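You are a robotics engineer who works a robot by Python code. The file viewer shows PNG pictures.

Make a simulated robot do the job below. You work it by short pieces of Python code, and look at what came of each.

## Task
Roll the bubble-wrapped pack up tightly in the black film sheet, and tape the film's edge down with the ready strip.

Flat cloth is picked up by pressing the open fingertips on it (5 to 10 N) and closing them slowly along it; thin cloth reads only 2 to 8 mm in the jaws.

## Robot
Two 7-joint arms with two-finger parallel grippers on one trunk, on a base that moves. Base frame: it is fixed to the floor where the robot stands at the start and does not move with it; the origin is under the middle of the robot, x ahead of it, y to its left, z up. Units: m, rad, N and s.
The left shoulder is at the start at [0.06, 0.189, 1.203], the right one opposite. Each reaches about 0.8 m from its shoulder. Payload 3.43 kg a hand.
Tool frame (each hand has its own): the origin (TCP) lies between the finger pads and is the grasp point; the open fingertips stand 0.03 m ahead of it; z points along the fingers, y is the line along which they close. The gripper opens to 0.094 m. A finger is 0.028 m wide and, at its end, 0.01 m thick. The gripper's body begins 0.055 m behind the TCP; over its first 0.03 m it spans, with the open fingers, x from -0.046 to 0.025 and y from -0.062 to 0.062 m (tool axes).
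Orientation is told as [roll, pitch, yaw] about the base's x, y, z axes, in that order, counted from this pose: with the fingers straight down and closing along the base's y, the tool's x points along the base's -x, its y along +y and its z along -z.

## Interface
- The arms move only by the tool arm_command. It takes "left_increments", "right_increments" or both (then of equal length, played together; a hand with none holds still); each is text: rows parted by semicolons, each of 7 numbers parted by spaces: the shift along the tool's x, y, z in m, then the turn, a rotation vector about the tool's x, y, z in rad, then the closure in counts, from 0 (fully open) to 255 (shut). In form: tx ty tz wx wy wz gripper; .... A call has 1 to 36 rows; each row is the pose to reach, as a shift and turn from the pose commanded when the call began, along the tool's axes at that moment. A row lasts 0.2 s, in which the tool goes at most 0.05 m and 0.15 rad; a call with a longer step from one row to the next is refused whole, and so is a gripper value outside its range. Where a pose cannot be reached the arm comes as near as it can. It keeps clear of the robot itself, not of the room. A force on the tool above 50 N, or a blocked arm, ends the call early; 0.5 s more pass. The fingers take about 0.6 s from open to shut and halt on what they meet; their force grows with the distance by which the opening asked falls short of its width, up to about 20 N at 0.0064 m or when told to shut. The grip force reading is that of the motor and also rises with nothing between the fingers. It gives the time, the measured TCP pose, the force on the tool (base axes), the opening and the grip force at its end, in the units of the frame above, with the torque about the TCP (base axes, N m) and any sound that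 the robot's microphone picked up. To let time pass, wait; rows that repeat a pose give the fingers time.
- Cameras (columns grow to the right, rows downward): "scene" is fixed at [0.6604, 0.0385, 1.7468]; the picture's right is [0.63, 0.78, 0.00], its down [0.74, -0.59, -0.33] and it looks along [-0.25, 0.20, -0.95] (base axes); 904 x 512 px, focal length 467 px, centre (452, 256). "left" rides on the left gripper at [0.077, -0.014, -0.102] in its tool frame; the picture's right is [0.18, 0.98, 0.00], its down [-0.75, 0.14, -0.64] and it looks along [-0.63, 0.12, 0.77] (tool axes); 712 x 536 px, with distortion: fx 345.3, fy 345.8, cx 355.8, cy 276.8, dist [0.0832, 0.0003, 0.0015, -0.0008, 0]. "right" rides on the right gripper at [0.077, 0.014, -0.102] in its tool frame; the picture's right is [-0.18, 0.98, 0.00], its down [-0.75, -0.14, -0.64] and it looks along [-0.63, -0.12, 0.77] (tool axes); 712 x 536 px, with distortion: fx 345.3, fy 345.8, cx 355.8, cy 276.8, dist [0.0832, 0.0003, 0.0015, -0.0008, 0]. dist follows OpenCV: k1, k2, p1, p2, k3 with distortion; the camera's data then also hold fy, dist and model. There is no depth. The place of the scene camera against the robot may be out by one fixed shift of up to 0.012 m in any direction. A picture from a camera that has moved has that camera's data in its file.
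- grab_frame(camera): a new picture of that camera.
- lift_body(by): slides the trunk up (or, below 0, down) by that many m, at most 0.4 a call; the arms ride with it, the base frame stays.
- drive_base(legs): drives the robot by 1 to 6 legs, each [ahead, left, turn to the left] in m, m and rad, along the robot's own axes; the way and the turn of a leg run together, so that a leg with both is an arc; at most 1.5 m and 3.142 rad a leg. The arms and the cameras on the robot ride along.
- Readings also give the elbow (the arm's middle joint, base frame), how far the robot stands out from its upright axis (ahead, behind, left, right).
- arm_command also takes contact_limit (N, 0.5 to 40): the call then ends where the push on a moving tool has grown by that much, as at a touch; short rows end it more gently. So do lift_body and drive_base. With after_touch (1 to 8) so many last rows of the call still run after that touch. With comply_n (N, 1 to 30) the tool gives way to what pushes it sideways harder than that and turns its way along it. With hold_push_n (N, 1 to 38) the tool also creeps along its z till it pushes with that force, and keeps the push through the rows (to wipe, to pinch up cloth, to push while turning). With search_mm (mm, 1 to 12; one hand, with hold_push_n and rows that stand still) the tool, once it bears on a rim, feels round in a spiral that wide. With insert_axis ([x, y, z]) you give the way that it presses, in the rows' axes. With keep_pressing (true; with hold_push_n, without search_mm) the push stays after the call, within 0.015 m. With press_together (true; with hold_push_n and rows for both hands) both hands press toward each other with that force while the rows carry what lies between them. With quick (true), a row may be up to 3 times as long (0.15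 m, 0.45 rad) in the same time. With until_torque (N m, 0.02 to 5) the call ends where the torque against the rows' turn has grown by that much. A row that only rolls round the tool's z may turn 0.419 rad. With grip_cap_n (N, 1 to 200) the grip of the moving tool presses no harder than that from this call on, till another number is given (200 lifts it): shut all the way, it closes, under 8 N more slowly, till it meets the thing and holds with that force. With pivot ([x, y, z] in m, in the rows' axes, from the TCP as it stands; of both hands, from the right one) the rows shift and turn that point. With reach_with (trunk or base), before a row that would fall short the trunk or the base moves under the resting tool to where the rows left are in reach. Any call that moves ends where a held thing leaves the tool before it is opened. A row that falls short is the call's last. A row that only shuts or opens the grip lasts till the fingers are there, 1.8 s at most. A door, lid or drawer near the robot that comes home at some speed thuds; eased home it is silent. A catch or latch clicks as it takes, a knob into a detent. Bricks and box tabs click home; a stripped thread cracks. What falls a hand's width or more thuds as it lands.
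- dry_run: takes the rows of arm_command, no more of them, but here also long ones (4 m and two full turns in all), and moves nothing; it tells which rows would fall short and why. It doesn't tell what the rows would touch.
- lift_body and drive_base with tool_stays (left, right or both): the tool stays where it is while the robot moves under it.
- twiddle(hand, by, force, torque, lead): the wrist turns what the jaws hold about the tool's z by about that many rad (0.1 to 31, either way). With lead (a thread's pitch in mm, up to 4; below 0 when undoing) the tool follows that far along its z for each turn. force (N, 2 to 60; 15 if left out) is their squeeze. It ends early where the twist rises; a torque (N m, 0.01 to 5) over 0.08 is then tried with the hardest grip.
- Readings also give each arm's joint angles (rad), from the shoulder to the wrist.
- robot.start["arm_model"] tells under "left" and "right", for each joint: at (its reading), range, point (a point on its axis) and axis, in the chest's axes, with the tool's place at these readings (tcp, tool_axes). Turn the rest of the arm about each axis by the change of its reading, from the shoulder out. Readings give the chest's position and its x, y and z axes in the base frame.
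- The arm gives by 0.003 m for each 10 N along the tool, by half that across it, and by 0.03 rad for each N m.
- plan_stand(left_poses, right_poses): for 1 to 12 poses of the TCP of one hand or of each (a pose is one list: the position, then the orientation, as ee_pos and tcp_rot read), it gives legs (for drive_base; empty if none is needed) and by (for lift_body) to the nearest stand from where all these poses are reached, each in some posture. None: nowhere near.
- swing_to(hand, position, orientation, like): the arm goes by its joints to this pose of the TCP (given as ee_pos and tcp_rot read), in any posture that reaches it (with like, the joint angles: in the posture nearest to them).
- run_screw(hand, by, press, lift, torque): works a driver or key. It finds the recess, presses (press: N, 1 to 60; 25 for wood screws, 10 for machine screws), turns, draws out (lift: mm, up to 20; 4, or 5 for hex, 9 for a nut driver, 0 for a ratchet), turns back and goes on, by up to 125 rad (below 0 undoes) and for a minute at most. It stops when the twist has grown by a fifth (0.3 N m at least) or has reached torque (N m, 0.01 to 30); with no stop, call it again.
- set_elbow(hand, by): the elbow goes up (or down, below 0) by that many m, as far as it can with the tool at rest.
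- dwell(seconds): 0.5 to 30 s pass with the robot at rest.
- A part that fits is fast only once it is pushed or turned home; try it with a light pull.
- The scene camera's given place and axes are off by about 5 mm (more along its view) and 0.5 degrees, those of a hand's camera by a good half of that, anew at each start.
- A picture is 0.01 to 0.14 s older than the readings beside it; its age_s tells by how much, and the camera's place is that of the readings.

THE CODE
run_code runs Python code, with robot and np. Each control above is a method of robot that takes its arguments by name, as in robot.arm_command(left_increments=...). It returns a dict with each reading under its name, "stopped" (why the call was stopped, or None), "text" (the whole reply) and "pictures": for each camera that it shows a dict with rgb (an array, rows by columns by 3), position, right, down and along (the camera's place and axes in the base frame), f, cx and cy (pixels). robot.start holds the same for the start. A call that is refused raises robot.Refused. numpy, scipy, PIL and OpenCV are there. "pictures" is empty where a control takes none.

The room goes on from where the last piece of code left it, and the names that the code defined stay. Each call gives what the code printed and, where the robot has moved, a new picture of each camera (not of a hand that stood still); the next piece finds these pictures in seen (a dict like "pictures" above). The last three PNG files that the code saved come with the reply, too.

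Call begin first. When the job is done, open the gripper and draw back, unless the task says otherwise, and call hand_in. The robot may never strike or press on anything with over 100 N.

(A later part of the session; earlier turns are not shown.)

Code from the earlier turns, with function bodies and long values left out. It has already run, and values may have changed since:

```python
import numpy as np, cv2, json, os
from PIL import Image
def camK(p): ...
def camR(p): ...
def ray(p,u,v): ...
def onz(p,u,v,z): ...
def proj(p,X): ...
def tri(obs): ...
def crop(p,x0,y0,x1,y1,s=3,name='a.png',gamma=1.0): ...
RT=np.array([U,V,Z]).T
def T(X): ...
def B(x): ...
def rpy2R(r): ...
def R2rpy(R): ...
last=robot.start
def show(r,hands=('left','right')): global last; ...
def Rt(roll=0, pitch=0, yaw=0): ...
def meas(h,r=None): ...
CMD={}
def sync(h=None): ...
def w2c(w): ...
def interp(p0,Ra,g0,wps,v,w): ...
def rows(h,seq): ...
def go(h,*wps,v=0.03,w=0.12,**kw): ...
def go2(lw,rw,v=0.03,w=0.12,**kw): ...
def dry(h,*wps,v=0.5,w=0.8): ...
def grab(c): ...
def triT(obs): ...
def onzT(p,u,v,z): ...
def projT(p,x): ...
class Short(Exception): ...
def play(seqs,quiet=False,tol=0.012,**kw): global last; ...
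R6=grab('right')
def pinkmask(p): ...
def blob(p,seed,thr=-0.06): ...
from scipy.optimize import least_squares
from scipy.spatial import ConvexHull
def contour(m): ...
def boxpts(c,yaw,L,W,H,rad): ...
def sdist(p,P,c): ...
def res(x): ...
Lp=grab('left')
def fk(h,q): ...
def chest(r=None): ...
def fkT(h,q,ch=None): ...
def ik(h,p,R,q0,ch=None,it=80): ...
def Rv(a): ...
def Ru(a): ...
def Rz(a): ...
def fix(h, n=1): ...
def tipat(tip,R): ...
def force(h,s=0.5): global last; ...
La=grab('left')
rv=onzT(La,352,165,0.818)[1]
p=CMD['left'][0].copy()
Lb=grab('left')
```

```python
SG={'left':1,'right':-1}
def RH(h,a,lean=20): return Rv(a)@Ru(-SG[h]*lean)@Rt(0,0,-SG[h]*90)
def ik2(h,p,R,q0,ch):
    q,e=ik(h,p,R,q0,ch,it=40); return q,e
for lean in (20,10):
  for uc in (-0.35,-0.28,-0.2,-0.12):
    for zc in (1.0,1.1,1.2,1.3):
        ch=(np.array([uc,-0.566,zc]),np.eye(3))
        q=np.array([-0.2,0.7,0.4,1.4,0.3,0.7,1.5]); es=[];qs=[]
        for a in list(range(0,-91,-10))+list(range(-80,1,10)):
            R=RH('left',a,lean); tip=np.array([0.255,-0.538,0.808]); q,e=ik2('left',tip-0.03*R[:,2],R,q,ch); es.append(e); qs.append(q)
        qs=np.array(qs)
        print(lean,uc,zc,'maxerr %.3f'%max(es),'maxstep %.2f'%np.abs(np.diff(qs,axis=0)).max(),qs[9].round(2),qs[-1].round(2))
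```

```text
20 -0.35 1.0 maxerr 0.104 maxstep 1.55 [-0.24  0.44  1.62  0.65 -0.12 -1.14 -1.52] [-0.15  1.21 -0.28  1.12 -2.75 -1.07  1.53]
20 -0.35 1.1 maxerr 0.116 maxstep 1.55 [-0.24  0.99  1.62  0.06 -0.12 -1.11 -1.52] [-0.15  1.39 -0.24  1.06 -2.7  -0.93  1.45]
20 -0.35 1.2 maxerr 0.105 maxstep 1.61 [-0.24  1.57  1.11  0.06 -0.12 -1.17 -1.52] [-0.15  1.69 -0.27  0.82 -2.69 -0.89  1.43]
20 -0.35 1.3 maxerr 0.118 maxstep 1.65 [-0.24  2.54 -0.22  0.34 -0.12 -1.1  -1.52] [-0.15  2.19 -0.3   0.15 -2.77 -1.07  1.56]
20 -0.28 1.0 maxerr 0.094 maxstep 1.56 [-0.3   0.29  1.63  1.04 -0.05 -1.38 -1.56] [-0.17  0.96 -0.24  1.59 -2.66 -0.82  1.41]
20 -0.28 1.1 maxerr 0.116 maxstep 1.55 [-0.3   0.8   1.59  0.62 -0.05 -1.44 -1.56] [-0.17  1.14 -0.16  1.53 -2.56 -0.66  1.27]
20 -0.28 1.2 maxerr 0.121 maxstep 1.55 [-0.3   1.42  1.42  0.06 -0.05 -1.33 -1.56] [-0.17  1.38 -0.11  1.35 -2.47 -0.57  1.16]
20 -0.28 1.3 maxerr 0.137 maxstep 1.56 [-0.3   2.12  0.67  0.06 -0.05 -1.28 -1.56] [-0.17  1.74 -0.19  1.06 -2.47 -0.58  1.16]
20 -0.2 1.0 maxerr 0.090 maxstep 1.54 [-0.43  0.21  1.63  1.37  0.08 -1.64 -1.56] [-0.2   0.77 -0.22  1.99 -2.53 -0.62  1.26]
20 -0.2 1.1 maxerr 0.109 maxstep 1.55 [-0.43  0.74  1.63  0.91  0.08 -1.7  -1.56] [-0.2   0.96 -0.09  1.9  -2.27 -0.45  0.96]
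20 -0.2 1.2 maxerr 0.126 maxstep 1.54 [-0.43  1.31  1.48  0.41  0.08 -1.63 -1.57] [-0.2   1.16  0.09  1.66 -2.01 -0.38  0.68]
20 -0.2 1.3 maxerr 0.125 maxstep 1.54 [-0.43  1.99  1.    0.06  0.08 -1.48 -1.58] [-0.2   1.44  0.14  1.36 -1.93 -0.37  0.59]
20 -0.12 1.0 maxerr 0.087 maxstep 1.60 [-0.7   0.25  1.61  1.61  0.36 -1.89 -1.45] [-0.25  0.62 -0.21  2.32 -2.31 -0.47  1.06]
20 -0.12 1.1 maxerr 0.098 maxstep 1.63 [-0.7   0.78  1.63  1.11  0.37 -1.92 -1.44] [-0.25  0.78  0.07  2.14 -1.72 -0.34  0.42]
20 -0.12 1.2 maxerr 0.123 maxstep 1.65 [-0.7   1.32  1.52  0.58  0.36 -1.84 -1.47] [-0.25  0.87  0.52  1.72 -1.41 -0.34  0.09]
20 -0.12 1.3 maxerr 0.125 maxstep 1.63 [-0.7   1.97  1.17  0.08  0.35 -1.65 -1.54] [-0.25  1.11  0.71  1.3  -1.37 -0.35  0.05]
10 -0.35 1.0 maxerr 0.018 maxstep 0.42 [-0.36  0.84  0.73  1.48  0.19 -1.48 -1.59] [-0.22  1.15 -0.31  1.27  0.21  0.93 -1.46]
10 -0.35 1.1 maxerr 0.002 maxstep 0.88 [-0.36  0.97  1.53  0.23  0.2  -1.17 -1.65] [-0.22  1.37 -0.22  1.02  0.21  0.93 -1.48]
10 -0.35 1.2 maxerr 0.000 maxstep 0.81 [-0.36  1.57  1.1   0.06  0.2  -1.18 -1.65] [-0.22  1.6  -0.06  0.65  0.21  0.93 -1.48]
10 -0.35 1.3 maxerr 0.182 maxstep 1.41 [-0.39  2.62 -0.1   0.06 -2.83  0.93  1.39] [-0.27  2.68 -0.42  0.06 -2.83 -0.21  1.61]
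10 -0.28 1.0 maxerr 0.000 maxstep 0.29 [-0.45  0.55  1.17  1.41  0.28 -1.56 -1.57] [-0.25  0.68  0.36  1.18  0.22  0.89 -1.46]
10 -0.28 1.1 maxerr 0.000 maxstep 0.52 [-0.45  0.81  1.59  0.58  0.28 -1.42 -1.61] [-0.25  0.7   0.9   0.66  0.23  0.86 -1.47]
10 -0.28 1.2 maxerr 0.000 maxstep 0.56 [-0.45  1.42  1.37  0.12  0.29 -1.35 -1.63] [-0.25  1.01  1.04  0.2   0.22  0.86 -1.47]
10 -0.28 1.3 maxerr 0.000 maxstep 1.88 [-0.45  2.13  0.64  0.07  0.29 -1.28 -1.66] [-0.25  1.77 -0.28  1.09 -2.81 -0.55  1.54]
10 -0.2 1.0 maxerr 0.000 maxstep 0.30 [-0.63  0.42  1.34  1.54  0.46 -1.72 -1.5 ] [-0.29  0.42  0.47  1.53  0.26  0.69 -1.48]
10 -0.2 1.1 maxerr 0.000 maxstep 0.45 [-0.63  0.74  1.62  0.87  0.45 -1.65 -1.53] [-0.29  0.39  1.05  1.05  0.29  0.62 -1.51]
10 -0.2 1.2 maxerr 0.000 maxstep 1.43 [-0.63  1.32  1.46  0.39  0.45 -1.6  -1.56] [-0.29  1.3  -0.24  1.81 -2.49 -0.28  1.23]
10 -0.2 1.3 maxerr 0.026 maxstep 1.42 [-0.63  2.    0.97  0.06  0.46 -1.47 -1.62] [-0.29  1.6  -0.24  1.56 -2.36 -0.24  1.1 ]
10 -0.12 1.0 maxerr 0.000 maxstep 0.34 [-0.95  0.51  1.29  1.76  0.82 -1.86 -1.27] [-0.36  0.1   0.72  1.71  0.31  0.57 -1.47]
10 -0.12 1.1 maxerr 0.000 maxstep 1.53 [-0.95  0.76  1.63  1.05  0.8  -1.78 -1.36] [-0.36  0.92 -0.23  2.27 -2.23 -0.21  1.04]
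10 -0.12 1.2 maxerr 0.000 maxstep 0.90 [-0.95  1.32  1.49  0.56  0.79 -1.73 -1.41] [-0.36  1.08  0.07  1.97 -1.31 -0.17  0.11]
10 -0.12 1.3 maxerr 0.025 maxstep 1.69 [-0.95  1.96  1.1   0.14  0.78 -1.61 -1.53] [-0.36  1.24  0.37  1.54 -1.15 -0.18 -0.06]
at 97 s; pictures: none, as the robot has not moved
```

```python
for lean in (20,25,30):
  for uc in (-0.25,-0.18,-0.12):
    for zc in (1.15,1.22,1.3):
        ch=(np.array([uc,-0.566,zc]),np.eye(3))
        q=np.array([-0.4,1.2,1.2,0.7,0.05,-1.6,-1.55]); es=[];qs=[]
        for a in list(range(-90,1,10))+list(range(-10,-91,-10)):
            R=RH('left',a,lean); tip=np.array([0.255,-0.538,0.808]); q,e=ik2('left',tip-0.03*R[:,2],R,q,ch); es.append(e); qs.append(q)
        qs=np.array(qs)
        print(lean,uc,zc,'err %.3f'%max(es),'step %.2f'%np.abs(np.diff(qs,axis=0)).max(),'q6max %.2f'%qs[:,5].max(),qs[0].round(2),qs[9].round(2))
```

```text
20 -0.25 1.15 err 0.000 step 0.90 q6max -0.30 [-0.34  1.11  1.3   0.79 -0.01 -1.63 -1.57] [-0.18  1.2  -0.14  1.62 -2.39 -0.52  1.08]
20 -0.25 1.22 err 0.000 step 0.81 q6max -0.31 [-0.34  1.49  1.11  0.56 -0.01 -1.59 -1.57] [-0.18  1.39 -0.12  1.48 -2.31 -0.47  0.98]
20 -0.25 1.3 err 0.000 step 0.80 q6max -0.31 [-0.34  2.02  0.72  0.29 -0.01 -1.45 -1.57] [-0.18  1.65 -0.15  1.26 -2.3  -0.47  0.97]
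20 -0.18 1.15 err 0.000 step 0.79 q6max -0.31 [-0.48  1.06  1.45  0.86  0.13 -1.8  -1.54] [-0.21  1.02  0.01  1.87 -1.98 -0.37  0.66]
20 -0.18 1.22 err 0.000 step 0.74 q6max -0.33 [-0.48  1.46  1.25  0.63  0.13 -1.76 -1.55] [-0.21  1.18  0.13  1.68 -1.8  -0.35  0.46]
20 -0.18 1.3 err 0.000 step 0.72 q6max -0.34 [-0.48  1.95  0.91  0.35  0.13 -1.64 -1.56] [-0.21  1.41  0.15  1.45 -1.72 -0.35  0.38]
20 -0.12 1.15 err 0.000 step 0.60 q6max -0.34 [-0.7   1.06  1.55  0.89  0.37 -1.91 -1.44] [-0.25  0.82  0.31  1.95 -1.51 -0.34  0.2 ]
20 -0.12 1.22 err 0.000 step 0.52 q6max -0.35 [-0.7   1.47  1.35  0.64  0.37 -1.87 -1.46] [-0.25  0.94  0.52  1.68 -1.35 -0.35  0.03]
20 -0.12 1.3 err 0.000 step 0.50 q6max -0.35 [-0.7   1.95  1.01  0.38  0.36 -1.75 -1.5 ] [-0.25  1.17  0.58  1.4  -1.28 -0.35 -0.04]
25 -0.25 1.15 err 0.000 step 0.66 q6max -0.40 [-0.26  1.11  1.3   0.79 -0.18 -1.63 -1.58] [-0.14  1.14  0.01  1.55 -2.25 -0.57  0.91]
25 -0.25 1.22 err 0.000 step 0.63 q6max -0.41 [-0.26  1.5   1.1   0.56 -0.18 -1.58 -1.57] [-0.14  1.33  0.02  1.4  -2.18 -0.53  0.83]
25 -0.25 1.3 err 0.000 step 0.64 q6max -0.41 [-0.26  2.02  0.71  0.29 -0.18 -1.45 -1.55] [-0.14  1.61 -0.03  1.18 -2.17 -0.53  0.82]
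25 -0.18 1.15 err 0.000 step 0.61 q6max -0.41 [-0.36  1.06  1.45  0.86 -0.08 -1.8  -1.59] [-0.16  0.95  0.2   1.77 -1.89 -0.45  0.52]
25 -0.18 1.22 err 0.000 step 0.59 q6max -0.42 [-0.36  1.46  1.25  0.63 -0.08 -1.76 -1.59] [-0.16  1.11  0.3   1.57 -1.75 -0.44  0.38]
25 -0.18 1.3 err 0.000 step 0.59 q6max -0.43 [-0.36  1.95  0.91  0.35 -0.08 -1.64 -1.58] [-0.16  1.37  0.3   1.34 -1.71 -0.44  0.33]
25 -0.12 1.15 err 0.000 step 0.51 q6max -0.43 [-0.53  1.07  1.56  0.89  0.1  -1.94 -1.53] [-0.19  0.77  0.44  1.87 -1.52 -0.43  0.15]
25 -0.12 1.22 err 0.000 step 0.47 q6max -0.44 [-0.53  1.47  1.35  0.65  0.1  -1.9  -1.54] [-0.19  0.92  0.6   1.62 -1.39 -0.44  0.01]
25 -0.12 1.3 err 0.000 step 0.46 q6max -0.44 [-0.54  1.95  1.02  0.38  0.1  -1.77 -1.55] [-0.19  1.17  0.64  1.35 -1.35 -0.44 -0.04]
30 -0.25 1.15 err 0.000 step 0.53 q6max -0.50 [-0.18  1.12  1.28  0.78 -0.35 -1.61 -1.58] [-0.1   1.09  0.16  1.45 -2.15 -0.64  0.79]
30 -0.25 1.22 err 0.000 step 0.52 q6max -0.51 [-0.18  1.5   1.09  0.55 -0.35 -1.57 -1.57] [-0.1   1.29  0.16  1.3  -2.09 -0.61  0.72]
30 -0.25 1.3 err 0.000 step 0.54 q6max -0.50 [-0.18  2.03  0.69  0.28 -0.35 -1.44 -1.52] [-0.1   1.59  0.08  1.08 -2.09 -0.61  0.72]
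30 -0.18 1.15 err 0.000 step 0.50 q6max -0.50 [-0.24  1.06  1.45  0.85 -0.29 -1.78 -1.63] [-0.11  0.89  0.36  1.67 -1.84 -0.54  0.44]
30 -0.18 1.22 err 0.000 step 0.50 q6max -0.52 [-0.24  1.46  1.25  0.62 -0.28 -1.75 -1.62] [-0.11  1.08  0.42  1.48 -1.74 -0.53  0.33]
30 -0.18 1.3 err 0.000 step 0.50 q6max -0.52 [-0.24  1.95  0.9   0.35 -0.28 -1.63 -1.59] [-0.11  1.35  0.39  1.25 -1.71 -0.53  0.29]
30 -0.12 1.15 err 0.000 step 0.45 q6max -0.52 [-0.36  1.07  1.56  0.89 -0.17 -1.94 -1.63] [-0.13  0.74  0.54  1.8  -1.54 -0.52  0.12]
30 -0.12 1.22 err 0.000 step 0.43 q6max -0.52 [-0.36  1.47  1.35  0.65 -0.17 -1.89 -1.62] [-0.13  0.92  0.66  1.56 -1.44 -0.52  0.01]
30 -0.12 1.3 err 0.000 step 0.42 q6max -0.53 [-0.36  1.95  1.02  0.38 -0.16 -1.77 -1.6 ] [-0.13  1.19  0.67  1.3  -1.41 -0.53 -0.03]
at 97 s; pictures: none, as the robot has not moved
```

```python
Lq=seen['left']
obs=[(Lq,contour(blob(Lq,(385,270)))),(Lp,contour(blob(Lp,(370,100)))),(La,contour(blob(La,(550,130)))),(R6,contour(blob(R6,(580,140))))]
keep=[lambda c:c[:,1]>0, lambda c:c[:,1]<190, lambda c:c[:,1]<205, lambda c:c[:,1]<195]
obs=[(p,c[k(c)]) for (p,c),k in zip(obs,keep)]
def res(x): 
    P=boxpts(np.array([x[0],x[1],0.8115]),x[2],x[3],x[4],0.023,x[5]); return np.concatenate([sdist(p,P,c) for p,c in obs])
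s=least_squares(res,[0.386,-0.425,0.01,0.11,0.037,0.007],loss='soft_l1',x_scale=[1,1,20,1,1,1])
print(s.x,np.sqrt(np.mean(s.fun**2)),[len(c) for p,c in obs])
PK=s.x.copy()
im=Lq['rgb'].copy()
q=projT(Lq,boxpts(np.array([PK[0],PK[1],0.8115]),PK[2],PK[3],PK[4],0.023,PK[5])); hull=q[ConvexHull(q).vertices]
big=cv2.resize(im,None,fx=3,fy=3,interpolation=cv2.INTER_CUBIC); cv2.polylines(big,[((hull+0.5)*3).astype(np.int32)],True,(0,255,0),1)
Image.fromarray(big[500:1050,900:1400]).save('a.png')
print('table edge',[onzT(Lq,*q,0.80) for q in [(10,207),(200,135),(400,58),(520,8)]])
```

```text
[ 0.3881 -0.427  -0.0121  0.1147  0.0386  0.0112] 2.2066375984722875 [282, 353, 304, 259]
table edge [array([ 0.2492, -0.6627,  0.8   ]), array([ 0.2457, -0.5119,  0.8   ]), array([ 0.2467, -0.3829,  0.8   ]), array([ 0.2478, -0.3215,  0.8   ])]
at 97 s; pictures: a.png
```

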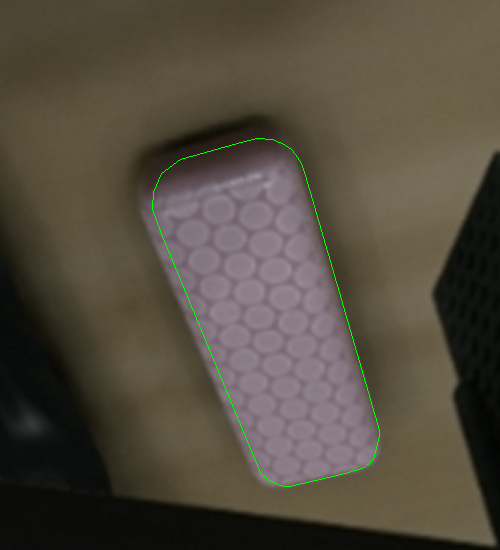

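```python
Rg=Rt(0,-25,-0.5)
tip=np.array([0.362,-0.428,0.8085])
go('left',(tipat(tip+[-0.01,0,0.06],Rg),Rg,w2c(0.065)),quiet=True)
go('left',(tipat(tip+[0,0,0.025],Rg),Rg),v=0.015,quiet=True); fix('left')
La=grab('left'); Image.fromarray(La['rgb']).save('a.png')
go('left',(tipat(tip,Rg),Rg),v=0.006)
```

```text
t=101.5 stop=None
 left T=[ 0.348  -0.4281  0.8369] z=[ 0.42  0.   -0.91] F=[-0.3  0.9 -0.7] w=0.0646 gf=0.0
at 102 s; pictures: scene, left, a.png
```

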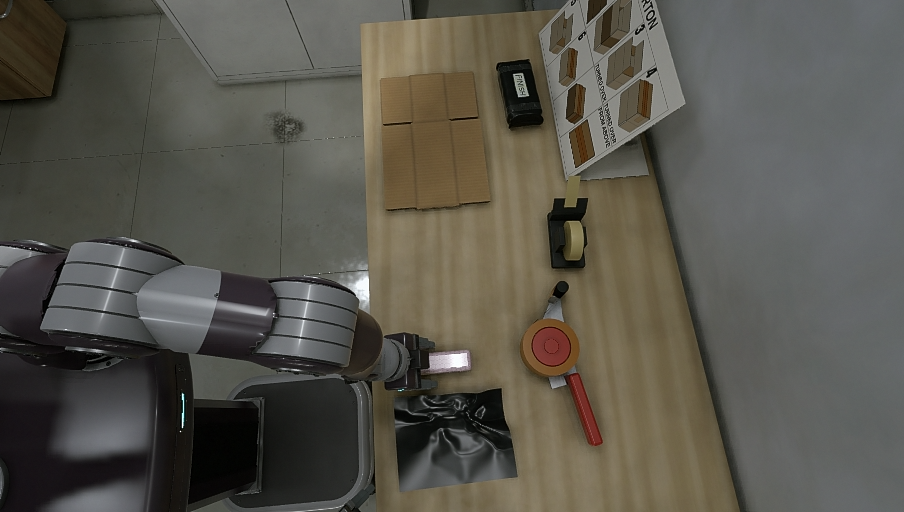

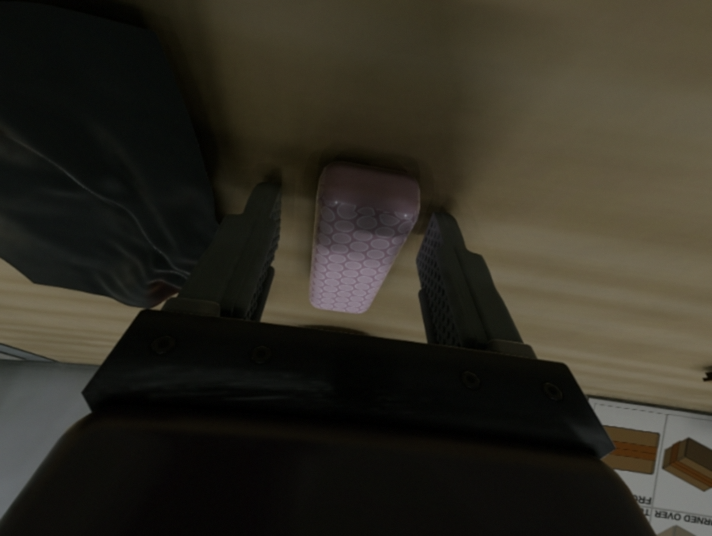

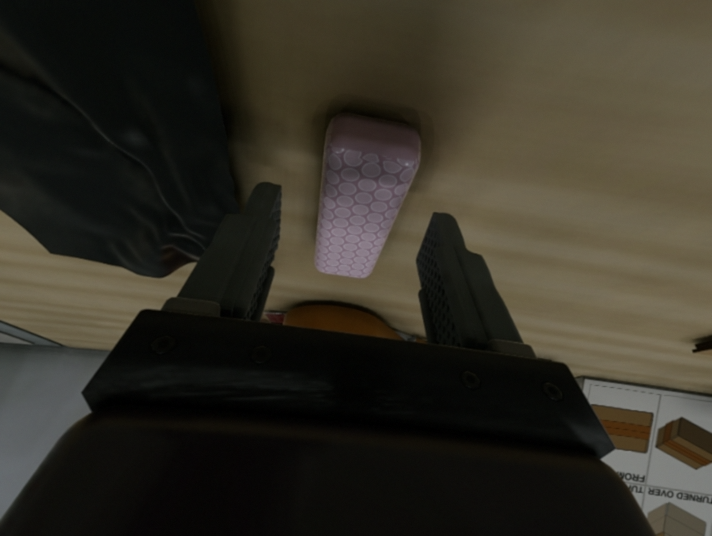

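```python
go('left',(None,None,w2c(0.042),3),(None,None,w2c(0.028),5),(None,None,None,2))
La=grab('left'); crop(La,220,120,500,340,4,'a.png',0.6)
pg=meas('left')
go('left',(CMD['left'][0]+[0,0,0.05],Rg),v=0.01)
print(force('left',2.0))
```

```text
t=104.3 stop=None
 left T=[ 0.3479 -0.4294  0.8359] z=[ 0.42 -0.   -0.91] F=[-0.4 -0.1  0.7] w=0.0398 gf=19.6
t=105.8 stop=None
 left T=[ 0.3469 -0.428   0.8872] z=[ 0.42 -0.   -0.91] F=[ 0.   0.  -0.9] w=0.0398 gf=19.7
[ 1.1938 -0.1579 -1.    ]
at 108 s; pictures: scene, left, a.png
```

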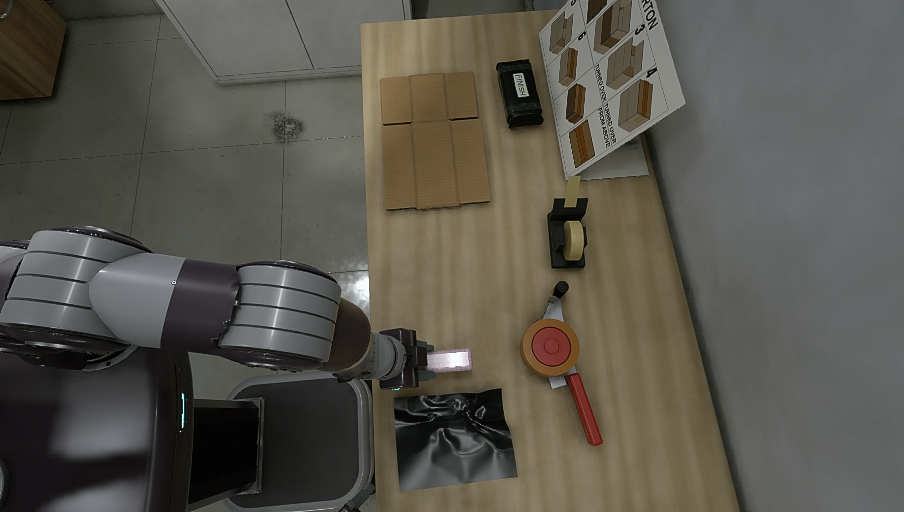

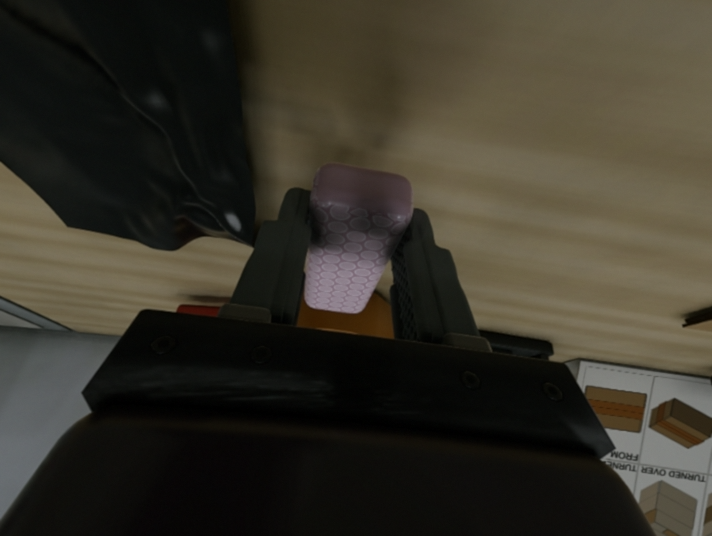

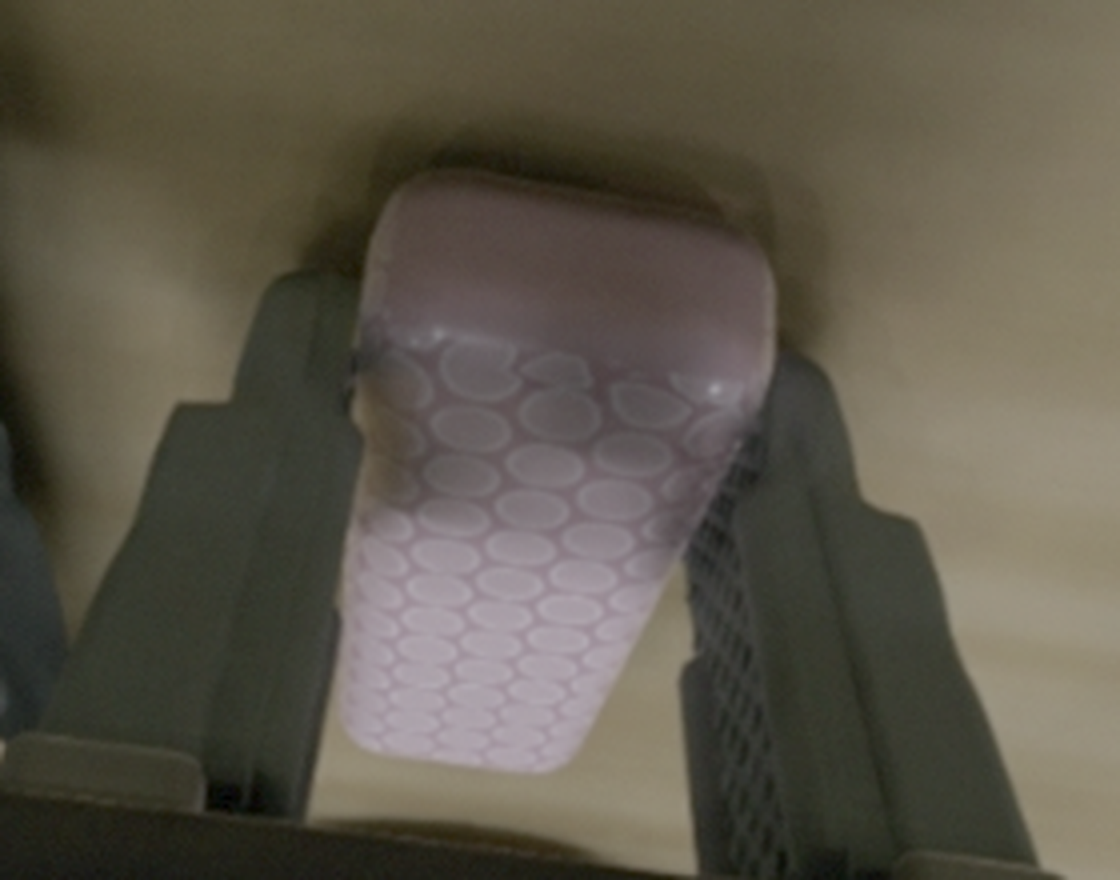

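```python
PKoff=pg[1].T@(np.array([0.388,pg[0][1],0.8115])-pg[0])
go('right',([0.25,-0.76,0.94],Rt(0,-20,45)),quiet=True)
def stamp(u,v,yaw,F=8):
    R=Rz(yaw)@Rg; c=np.array([u,v,0.8115]); p=c-R@PKoff
    go('left',(p+[0,0,0.035],R),v=0.025,quiet=True); fix('left')
    go('left',(p+[0,0,0.008],R),v=0.007,quiet=True)
    r=go('left',(p+[0,0,-0.008],R),v=0.002,contact_limit=F,quiet=True)
    print('z over table',(meas('left')[0]-p)[2].round(4))
    go('left',(p+[0,0,0.035],R),v=0.012,quiet=True)
for a in [(0.40,-0.515,0),(0.355,-0.515,0),(0.47,-0.55,-25),(0.47,-0.505,0),(0.38,-0.553,0)]: stamp(*a)
go('left',(np.array([0.38,-0.40,0.87])-Rg@PKoff,Rg))
crop(grab('scene'),370,340,550,512,6,'a.png',0.6)
crop(grab('right'),200,60,560,340,3,'b.png',0.55)
```

```text
>> stopped in row 6 (left hand): the force on the tool changed by as much as was asked; the commanded pose now lies on the row's line, as far along as the tool got
t=114.4 stop=stopped in row 6 (left hand): the force on the tool changed by as much as was asked; the commanded pose now lies on the row's line, as far along as the tool got
 left T=[ 0.3604 -0.5146  0.8367] z=[ 0.42 -0.01 -0.91] F=[ 0.7  0.1 -0.3] w=0.0398 gf=19.2
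z over table 0.0009
  >> stopped in row 8 (left hand): the force on the tool changed by as much as was asked; the commanded pose now lies on the row's line, as far along as the tool got
t=120.4 stop=stopped in row 8 (left hand): the force on the tool changed by as much as was asked; the commanded pose now lies on the row's line, as far along as the tool got
 left T=[ 0.3154 -0.516   0.8351] z=[ 0.42  0.   -0.91] F=[0.3 0.2 0.3] w=0.0398 gf=18.6
z over table -0.0007
  >> stopped in row 8 (left hand): the force on the tool changed by as much as was asked; the commanded pose now lies on the row's line, as far along as the tool got
t=127.3 stop=stopped in row 8 (left hand): the force on the tool changed by as much as was asked; the commanded pose now lies on the row's line, as far along as the tool got
 left T=[ 0.4339 -0.5346  0.8355] z=[ 0.38 -0.19 -0.91] F=[-0.   0.9  0.2] w=0.0398 gf=19.3
z over table -0.0003
  >> stopped in row 8 (left hand): the force on the tool changed by as much as was asked; the commanded pose now lies on the row's line, as far along as the tool got
t=133.7 stop=stopped in row 8 (left hand): the force on the tool changed by as much as was asked; the commanded pose now lies on the row's line, as far along as the tool got
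 left T=[ 0.4315 -0.5064  0.8365] z=[ 0.42 -0.01 -0.91] F=[0.7 0.1 1.5] w=0.0398 gf=18.9
z over table 0.0007
  >> stopped in row 7 (left hand): the force on the tool changed by as much as was asked; the commanded pose now lies on the row's line, as far along as the tool got
t=140.0 stop=stopped in row 7 (left hand): the force on the tool changed by as much as was asked; the commanded pose now lies on the row's line, as far along as the tool got
 left T=[ 0.3407 -0.5561  0.8368] z=[ 0.43 -0.   -0.9 ] F=[-0.5  0.4  0.1] w=0.0398 gf=18.8
z over table 0.001
t=142.9 stop=None
 left T=[ 0.3396 -0.4     0.8935] z=[ 0.42 -0.   -0.91] F=[-0.1  0.1 -0.4] w=0.0398 gf=19.3
at 143 s; pictures: scene, right, left, a.png, b.png
```

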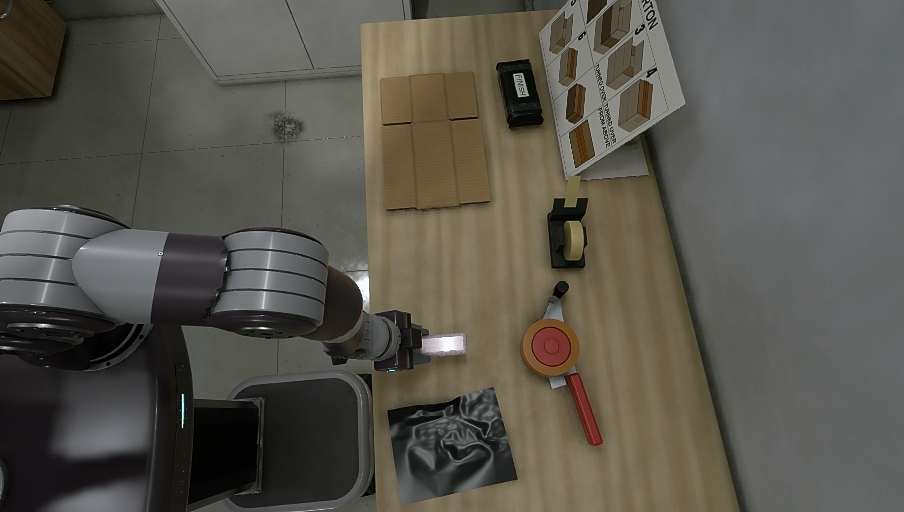

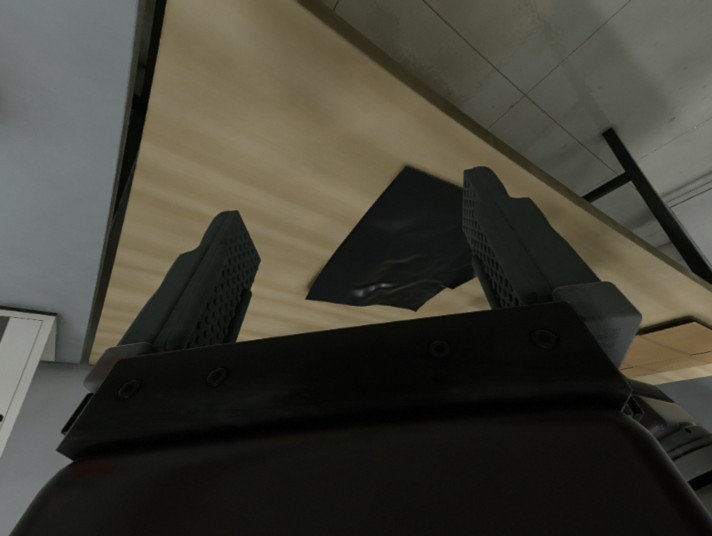

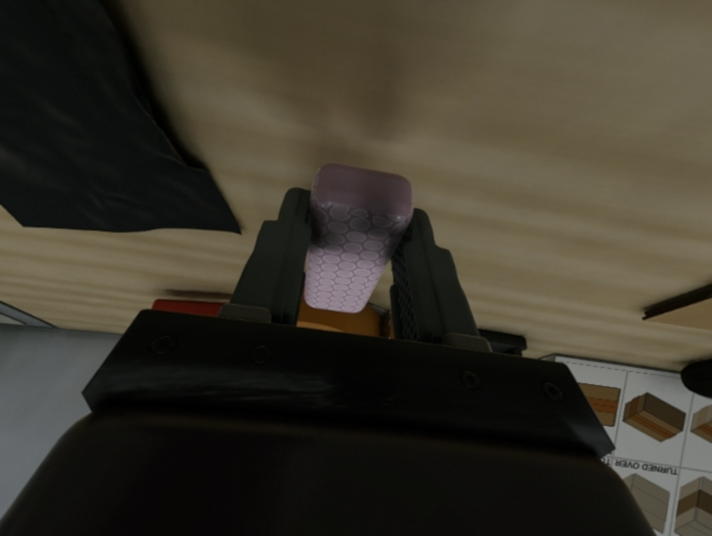

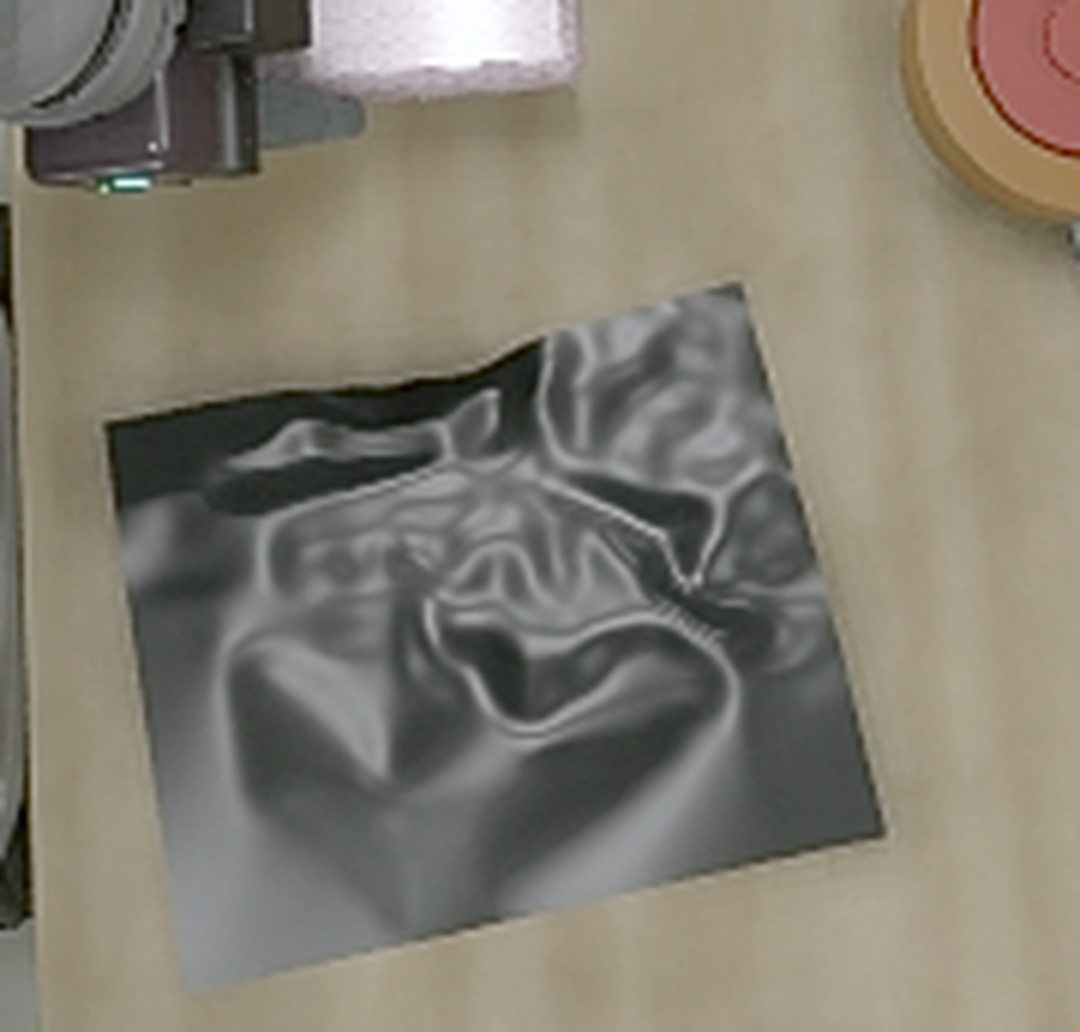

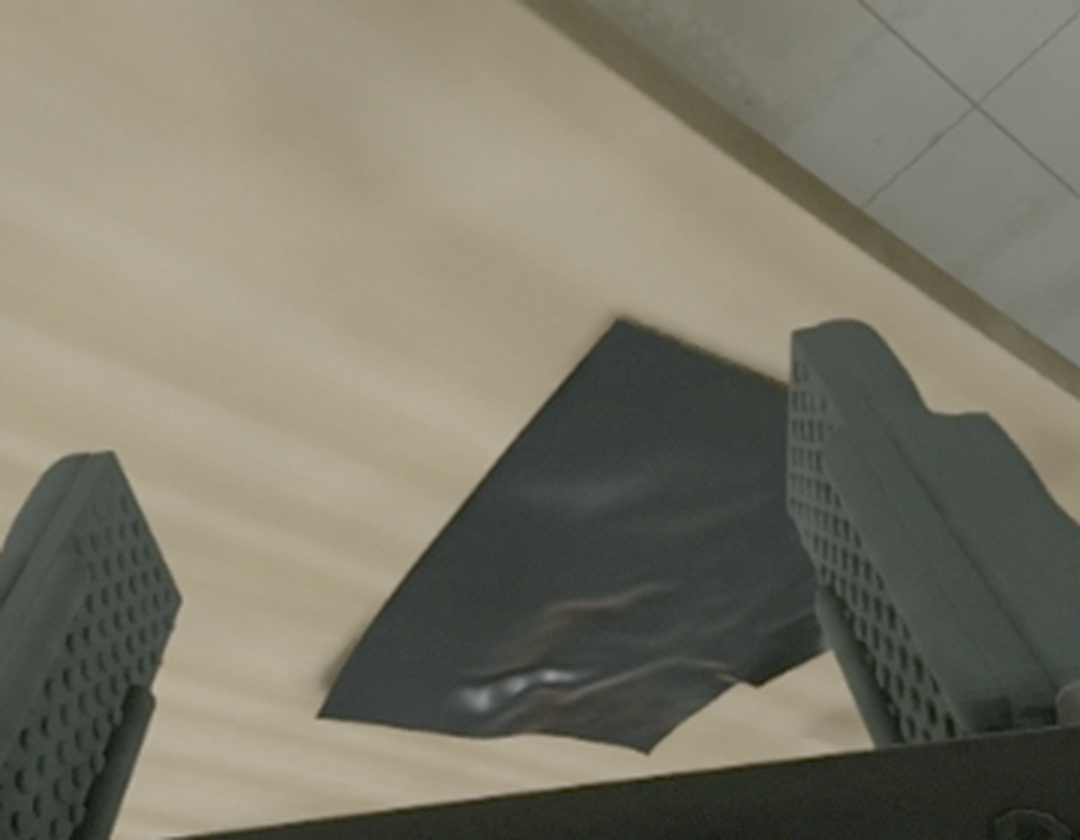

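```python
S=grab('scene')
SC=np.array([-0.004,-0.003,0])   # scene-camera offset against the hand cameras
cs=np.array([onzT(S,*q,0.802) for q in [(387.3,410.3),(493.5,387),(517.5,479.3),(402,505.7)]])+SC
print(cs); cen=cs.mean(0)
d=(cs[1]-cs[0]+cs[2]-cs[3]); yaw=np.degrees(np.arctan2(d[1],d[0])); d2=(cs[0]-cs[3]); print(cen,yaw,np.degrees(np.arctan2(-d2[0],d2[1])))
# feel the edge with the shut right fingers (their backs face the table)
Rp=Rt(0,0,90)
go('right',([0.21,-0.70,0.90],Rp,255),([0.215,-0.70,0.818],Rp),quiet=True); fix('right')
r=go('right',([0.25,-0.70,0.818],Rp),v=0.002,contact_limit=2.5)
Re=grab('right'); Image.fromarray(Re['rgb']).save('a.png')
go('right',([0.215,-0.70,0.818],Rp),([0.215,-0.70,0.90],Rp),quiet=True)
```

```text
[[ 0.2751 -0.5063  0.802 ]
 [ 0.4834 -0.4805  0.802 ]
 [ 0.5089 -0.6469  0.802 ]
 [ 0.2952 -0.6724  0.802 ]]
[ 0.3907 -0.5765  0.802 ] 6.93410279461867 6.906216533824483
  >> stopped in row 12 (right hand): the force on the tool changed by as much as was asked; the commanded pose now lies on the row's line, as far along as the tool got
t=149.1 stop=stopped in row 12 (right hand): the force on the tool changed by as much as was asked; the commanded pose now lies on the row's line, as far along as the tool got
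 right T=[ 0.2334 -0.6983  0.8179] z=[ 0. -0. -1.] F=[0.1 0.6 0.8] w=0.0000 gf=15.3
at 150 s; pictures: scene, right, a.png
```

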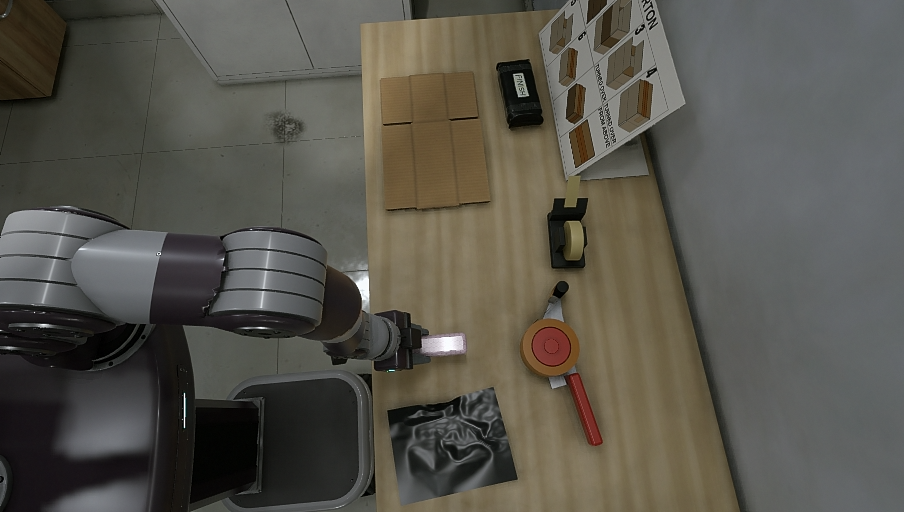

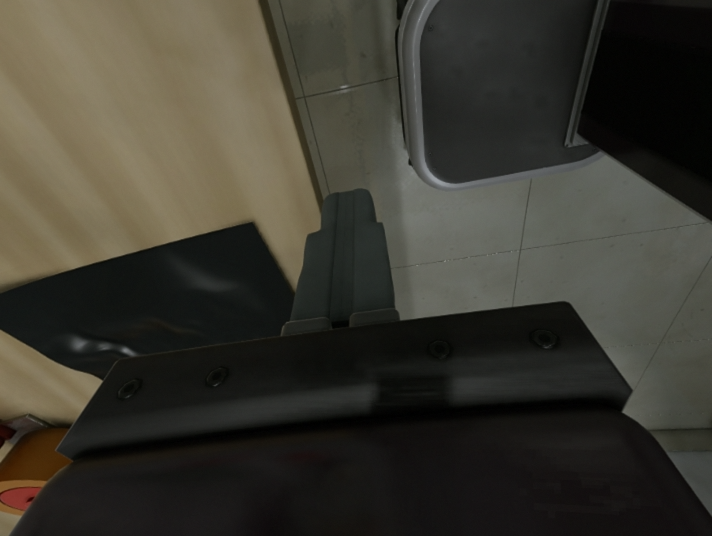

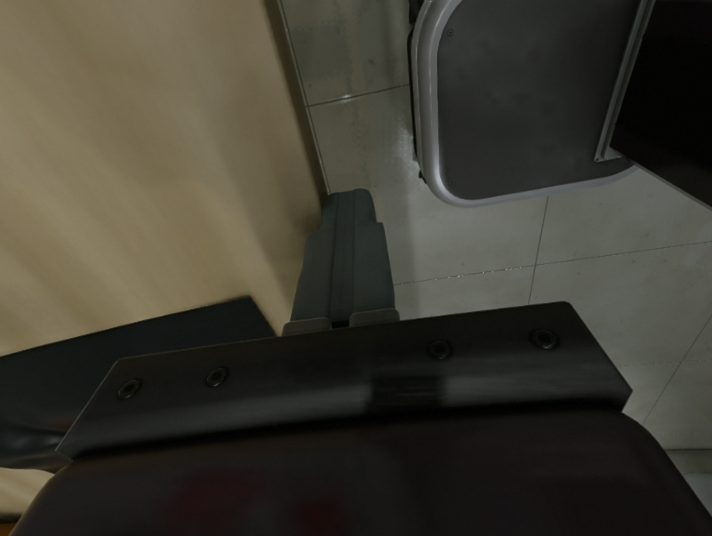

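```python
EDGE=0.246
Rs=Rt(0,0,6.9); p0=np.array([cen[0],cen[1],0.0])
go('right',([0.30,-0.66,0.90],Rt(0,0,45),w2c(0.08)),(p0+[0,0,0.86],Rs),(p0+[0,0,0.842],Rs),quiet=True); fix('right')
r=go('right',(p0+[0,0,0.826],Rs),v=0.002,contact_limit=2.5)
p=CMD['right'][0].copy()
tgt=np.array([0.205+0.1095,-0.566,0])+[p[0]-cen[0],p[1]-cen[1],p[2]]
r=go('right',(p,None,None,3),(tgt,Rt(0,0,0)),(None,None,None,2),v=0.007,hold_push_n=3)
go('right',(CMD['right'][0]+[0,0,0.04],None),v=0.01,quiet=True)
go('right',([0.25,-0.72,0.92],Rt(0,0,80),0))
S=grab('scene'); crop(S,330,360,530,512,6,'a.png',0.6)
```

```text
!! right off by 0.0187
t=155.0 stop=None
 right T=[ 0.3849 -0.5769  0.8598] z=[ 0.07 -0.05 -1.  ] F=[-0.1 -0.2 -0.2] w=0.0802 gf=0.1
Traceback (most recent call last):
  File "code28", line 4, in <module>
    go('right',([0.30,-0.66,0.90],Rt(0,0,45),w2c(0.08)),(p0+[0,0,0.86],Rs),(p0+[0,0,0.842],Rs),quiet=True); fix('right')
    ~~^^^^^^^^^^^^^^^^^^^^^^^^^^^^^^^^^^^^^^^^^^^^^^^^^^^^^^^^^^^^^^^^^^^^^^^^^^^^^^^^^^^^^^^^^^^^^^^^^^^^
  File "code5", line 47, in go
    return play({h:interp(*CMD[h],GR[h],wps,v,w)},**kw)
  File "code7", line 22, in play
    if bad or (r['stopped'] and 'contact_limit' not in kw): raise Short(str(r['stopped']))
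                                                            ^^^^^^^^^^^^^^^^^^^^^^^^^^^^^^
Short: None
at 155 s; pictures: scene, right
```

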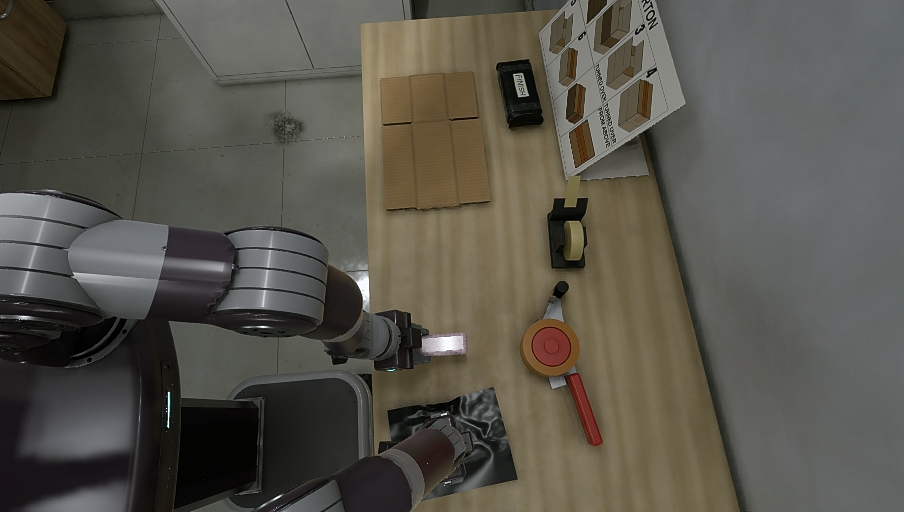

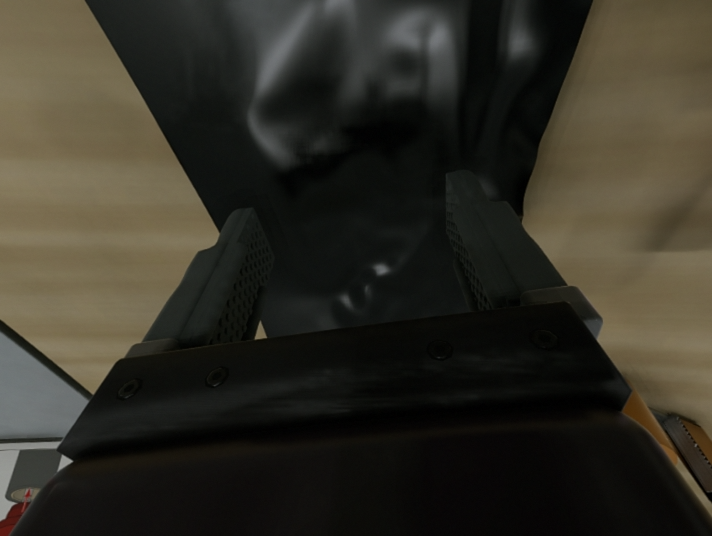

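```python
print(last['text'])
dry('right',(p0+[0,0,0.842],Rs),v=0.01,w=0.03)
```

```text
time_s: 155.0
left_ee_pos: [0.5217, 0.0583, 0.891]
left_tcp_rot: [0.002, -0.43, 0.964]
left_wrist_force: [0.5, -0.2, 0.2]
left_moment: [-0.02, -0.02, -0.03]
left_gripper_width: 0.0398
left_finger_force: 19.2
left_joint angles: [-0.099, 0.93, 0.771, 1.541, 0.077, -0.534, 0.019]
left_elbow: [0.4683, -0.0209, 1.3521]
right_ee_pos: [0.6935, -0.0047, 0.8598]
right_tcp_rot: [-0.061, -0.061, 1.111]
right_wrist_force: [0.1, -0.2, -0.2]
right_moment: [-0.04, -0.02, -0.01]
right_gripper_width: 0.0802
right_finger_force: 0.1
right_joint angles: [-0.421, 1.578, -0.218, 1.457, 2.875, -0.286, -2.602]
right_elbow: [0.6569, -0.131, 1.3087]
right joints allow a turn about the tool's z of: [0.175, -0.175]
trunk travel left (down, up): [-0.885, 0.105]
robot x, y, heading: [0.411, -0.3915, 0.97]
stands out: [0.522, 0.258, 0.266, 0.275]
chest position: [0.4101, -0.3871, 1.3133]
chest axes: [[0.5629, 0.8265, -0.0023], [-0.8266, 0.5629, -0.0006], [0.0008, 0.0023, 1.0]]
right hand would fall short: row 1, 2, 3 (row 1: joint 5 at its end (1 is at the shoulder); short by 0.006 m and 0.035 rad; another posture of the arm reaches the last pose; with reach_with the robot looks for a place from which the rows are in reach)
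at 155 s; pictures: scene
```

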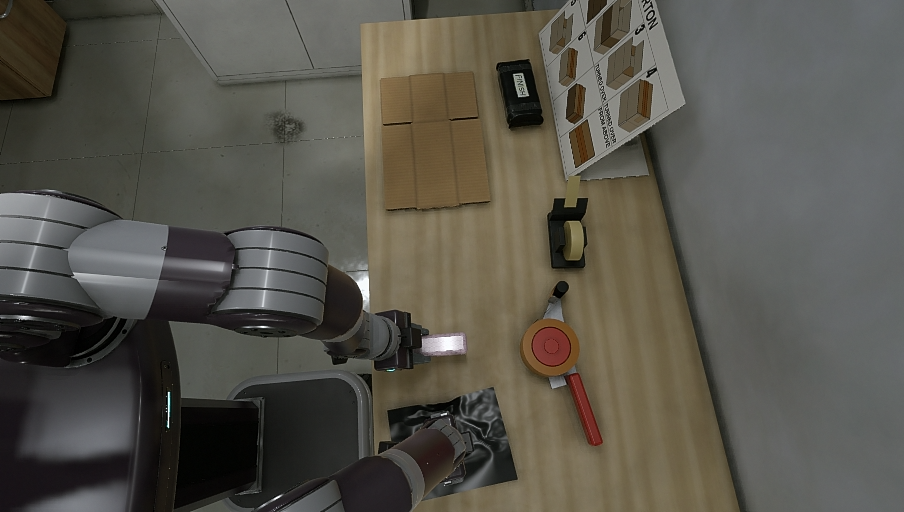

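```python
_play=play
def play(seqs,check=True,**kw):
    if check:
        n=max(len(s) for s in seqs.values()); ss={h:(s+[s[-1]]*(n-len(s)))[:36] for h,s in seqs.items()}
        r=robot.dry_run(**{h+'_increments':rows(h,s) for h,s in ss.items()})
        if 'fall short' in r['text']: print('DRY:',r['text']); raise Short('dry')
    return _play(seqs,**kw)
def swing(h,p,R,like=None):
    global last
    kw={} if like is None else {'like':[float(x) for x in like]}
    last=robot.swing_to(hand=h,position=[float(x) for x in B(p)],orientation=[float(x) for x in R2rpy(RT@R)],**kw)
    sync(h); show(last,[h]); print('  q',last[h+'_joint angles'])
go('right',([0.33,-0.64,0.96],Rt(0,-5,10)),check=False)
swing('right',np.array([0.36,-0.62,0.96]),Rt(0,0,6.9),like=[-0.3,0.8,0.3,1.4,0,0.6,0.3])
go('right',(p0+[0,0,0.87],Rs),(p0+[0,0,0.842],Rs),quiet=True); fix('right')
r=go('right',(p0+[0,0,0.826],Rs),v=0.002,contact_limit=2.5)
p=CMD['right'][0].copy()
tgt=np.array([0.205+0.1095,-0.566,0])+[p[0]-cen[0],p[1]-cen[1],p[2]]
r=go('right',(p,None,None,3),(tgt,Rt(0,0,0)),(None,None,None,2),v=0.007,hold_push_n=3)
go('right',(CMD['right'][0]+[0,0,0.04],None),v=0.01,quiet=True)
go('right',([0.33,-0.74,0.95],Rt(0,0,20),0))
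S=grab('scene'); crop(S,330,360,530,512,6,'a.png',0.6)
```

```text
t=156.6 stop=None
 right T=[ 0.3318 -0.64    0.9609] z=[ 0.09  0.02 -1.  ] F=[-1.  -0.3 -0.3] w=0.0802 gf=0.1
t=159.6 stop=None
 right T=[ 0.3598 -0.6189  0.96  ] z=[-0.  0. -1.] F=[-0.2  0.5  0.1] w=0.0802 gf=0.1
  q [-0.316, 1.26, -0.475, 2.011, 0.007, 0.344, 0.187]
  >> stopped in row 8 (right hand): the force on the tool changed by as much as was asked; the commanded pose now lies on the row's line, as far along as the tool got
t=163.9 stop=stopped in row 8 (right hand): the force on the tool changed by as much as was asked; the commanded pose now lies on the row's line, as far along as the tool got
 right T=[ 0.3924 -0.5764  0.8307] z=[ 0. -0. -1.] F=[-0.1  0.4  0.8] w=0.0802 gf=0.0
t=167.3 stop=None
 right T=[ 0.3156 -0.5645  0.8311] z=[ 0.  0. -1.] F=[1.1 0.3 2.9] w=0.0802 gf=0.1
t=170.5 stop=None
 right T=[ 0.3303 -0.7398  0.9472] z=[ 0. -0. -1.] F=[ 0.5  0.1 -0.3] w=0.0920 gf=0.1
at 170 s; pictures: scene, right, a.png
```

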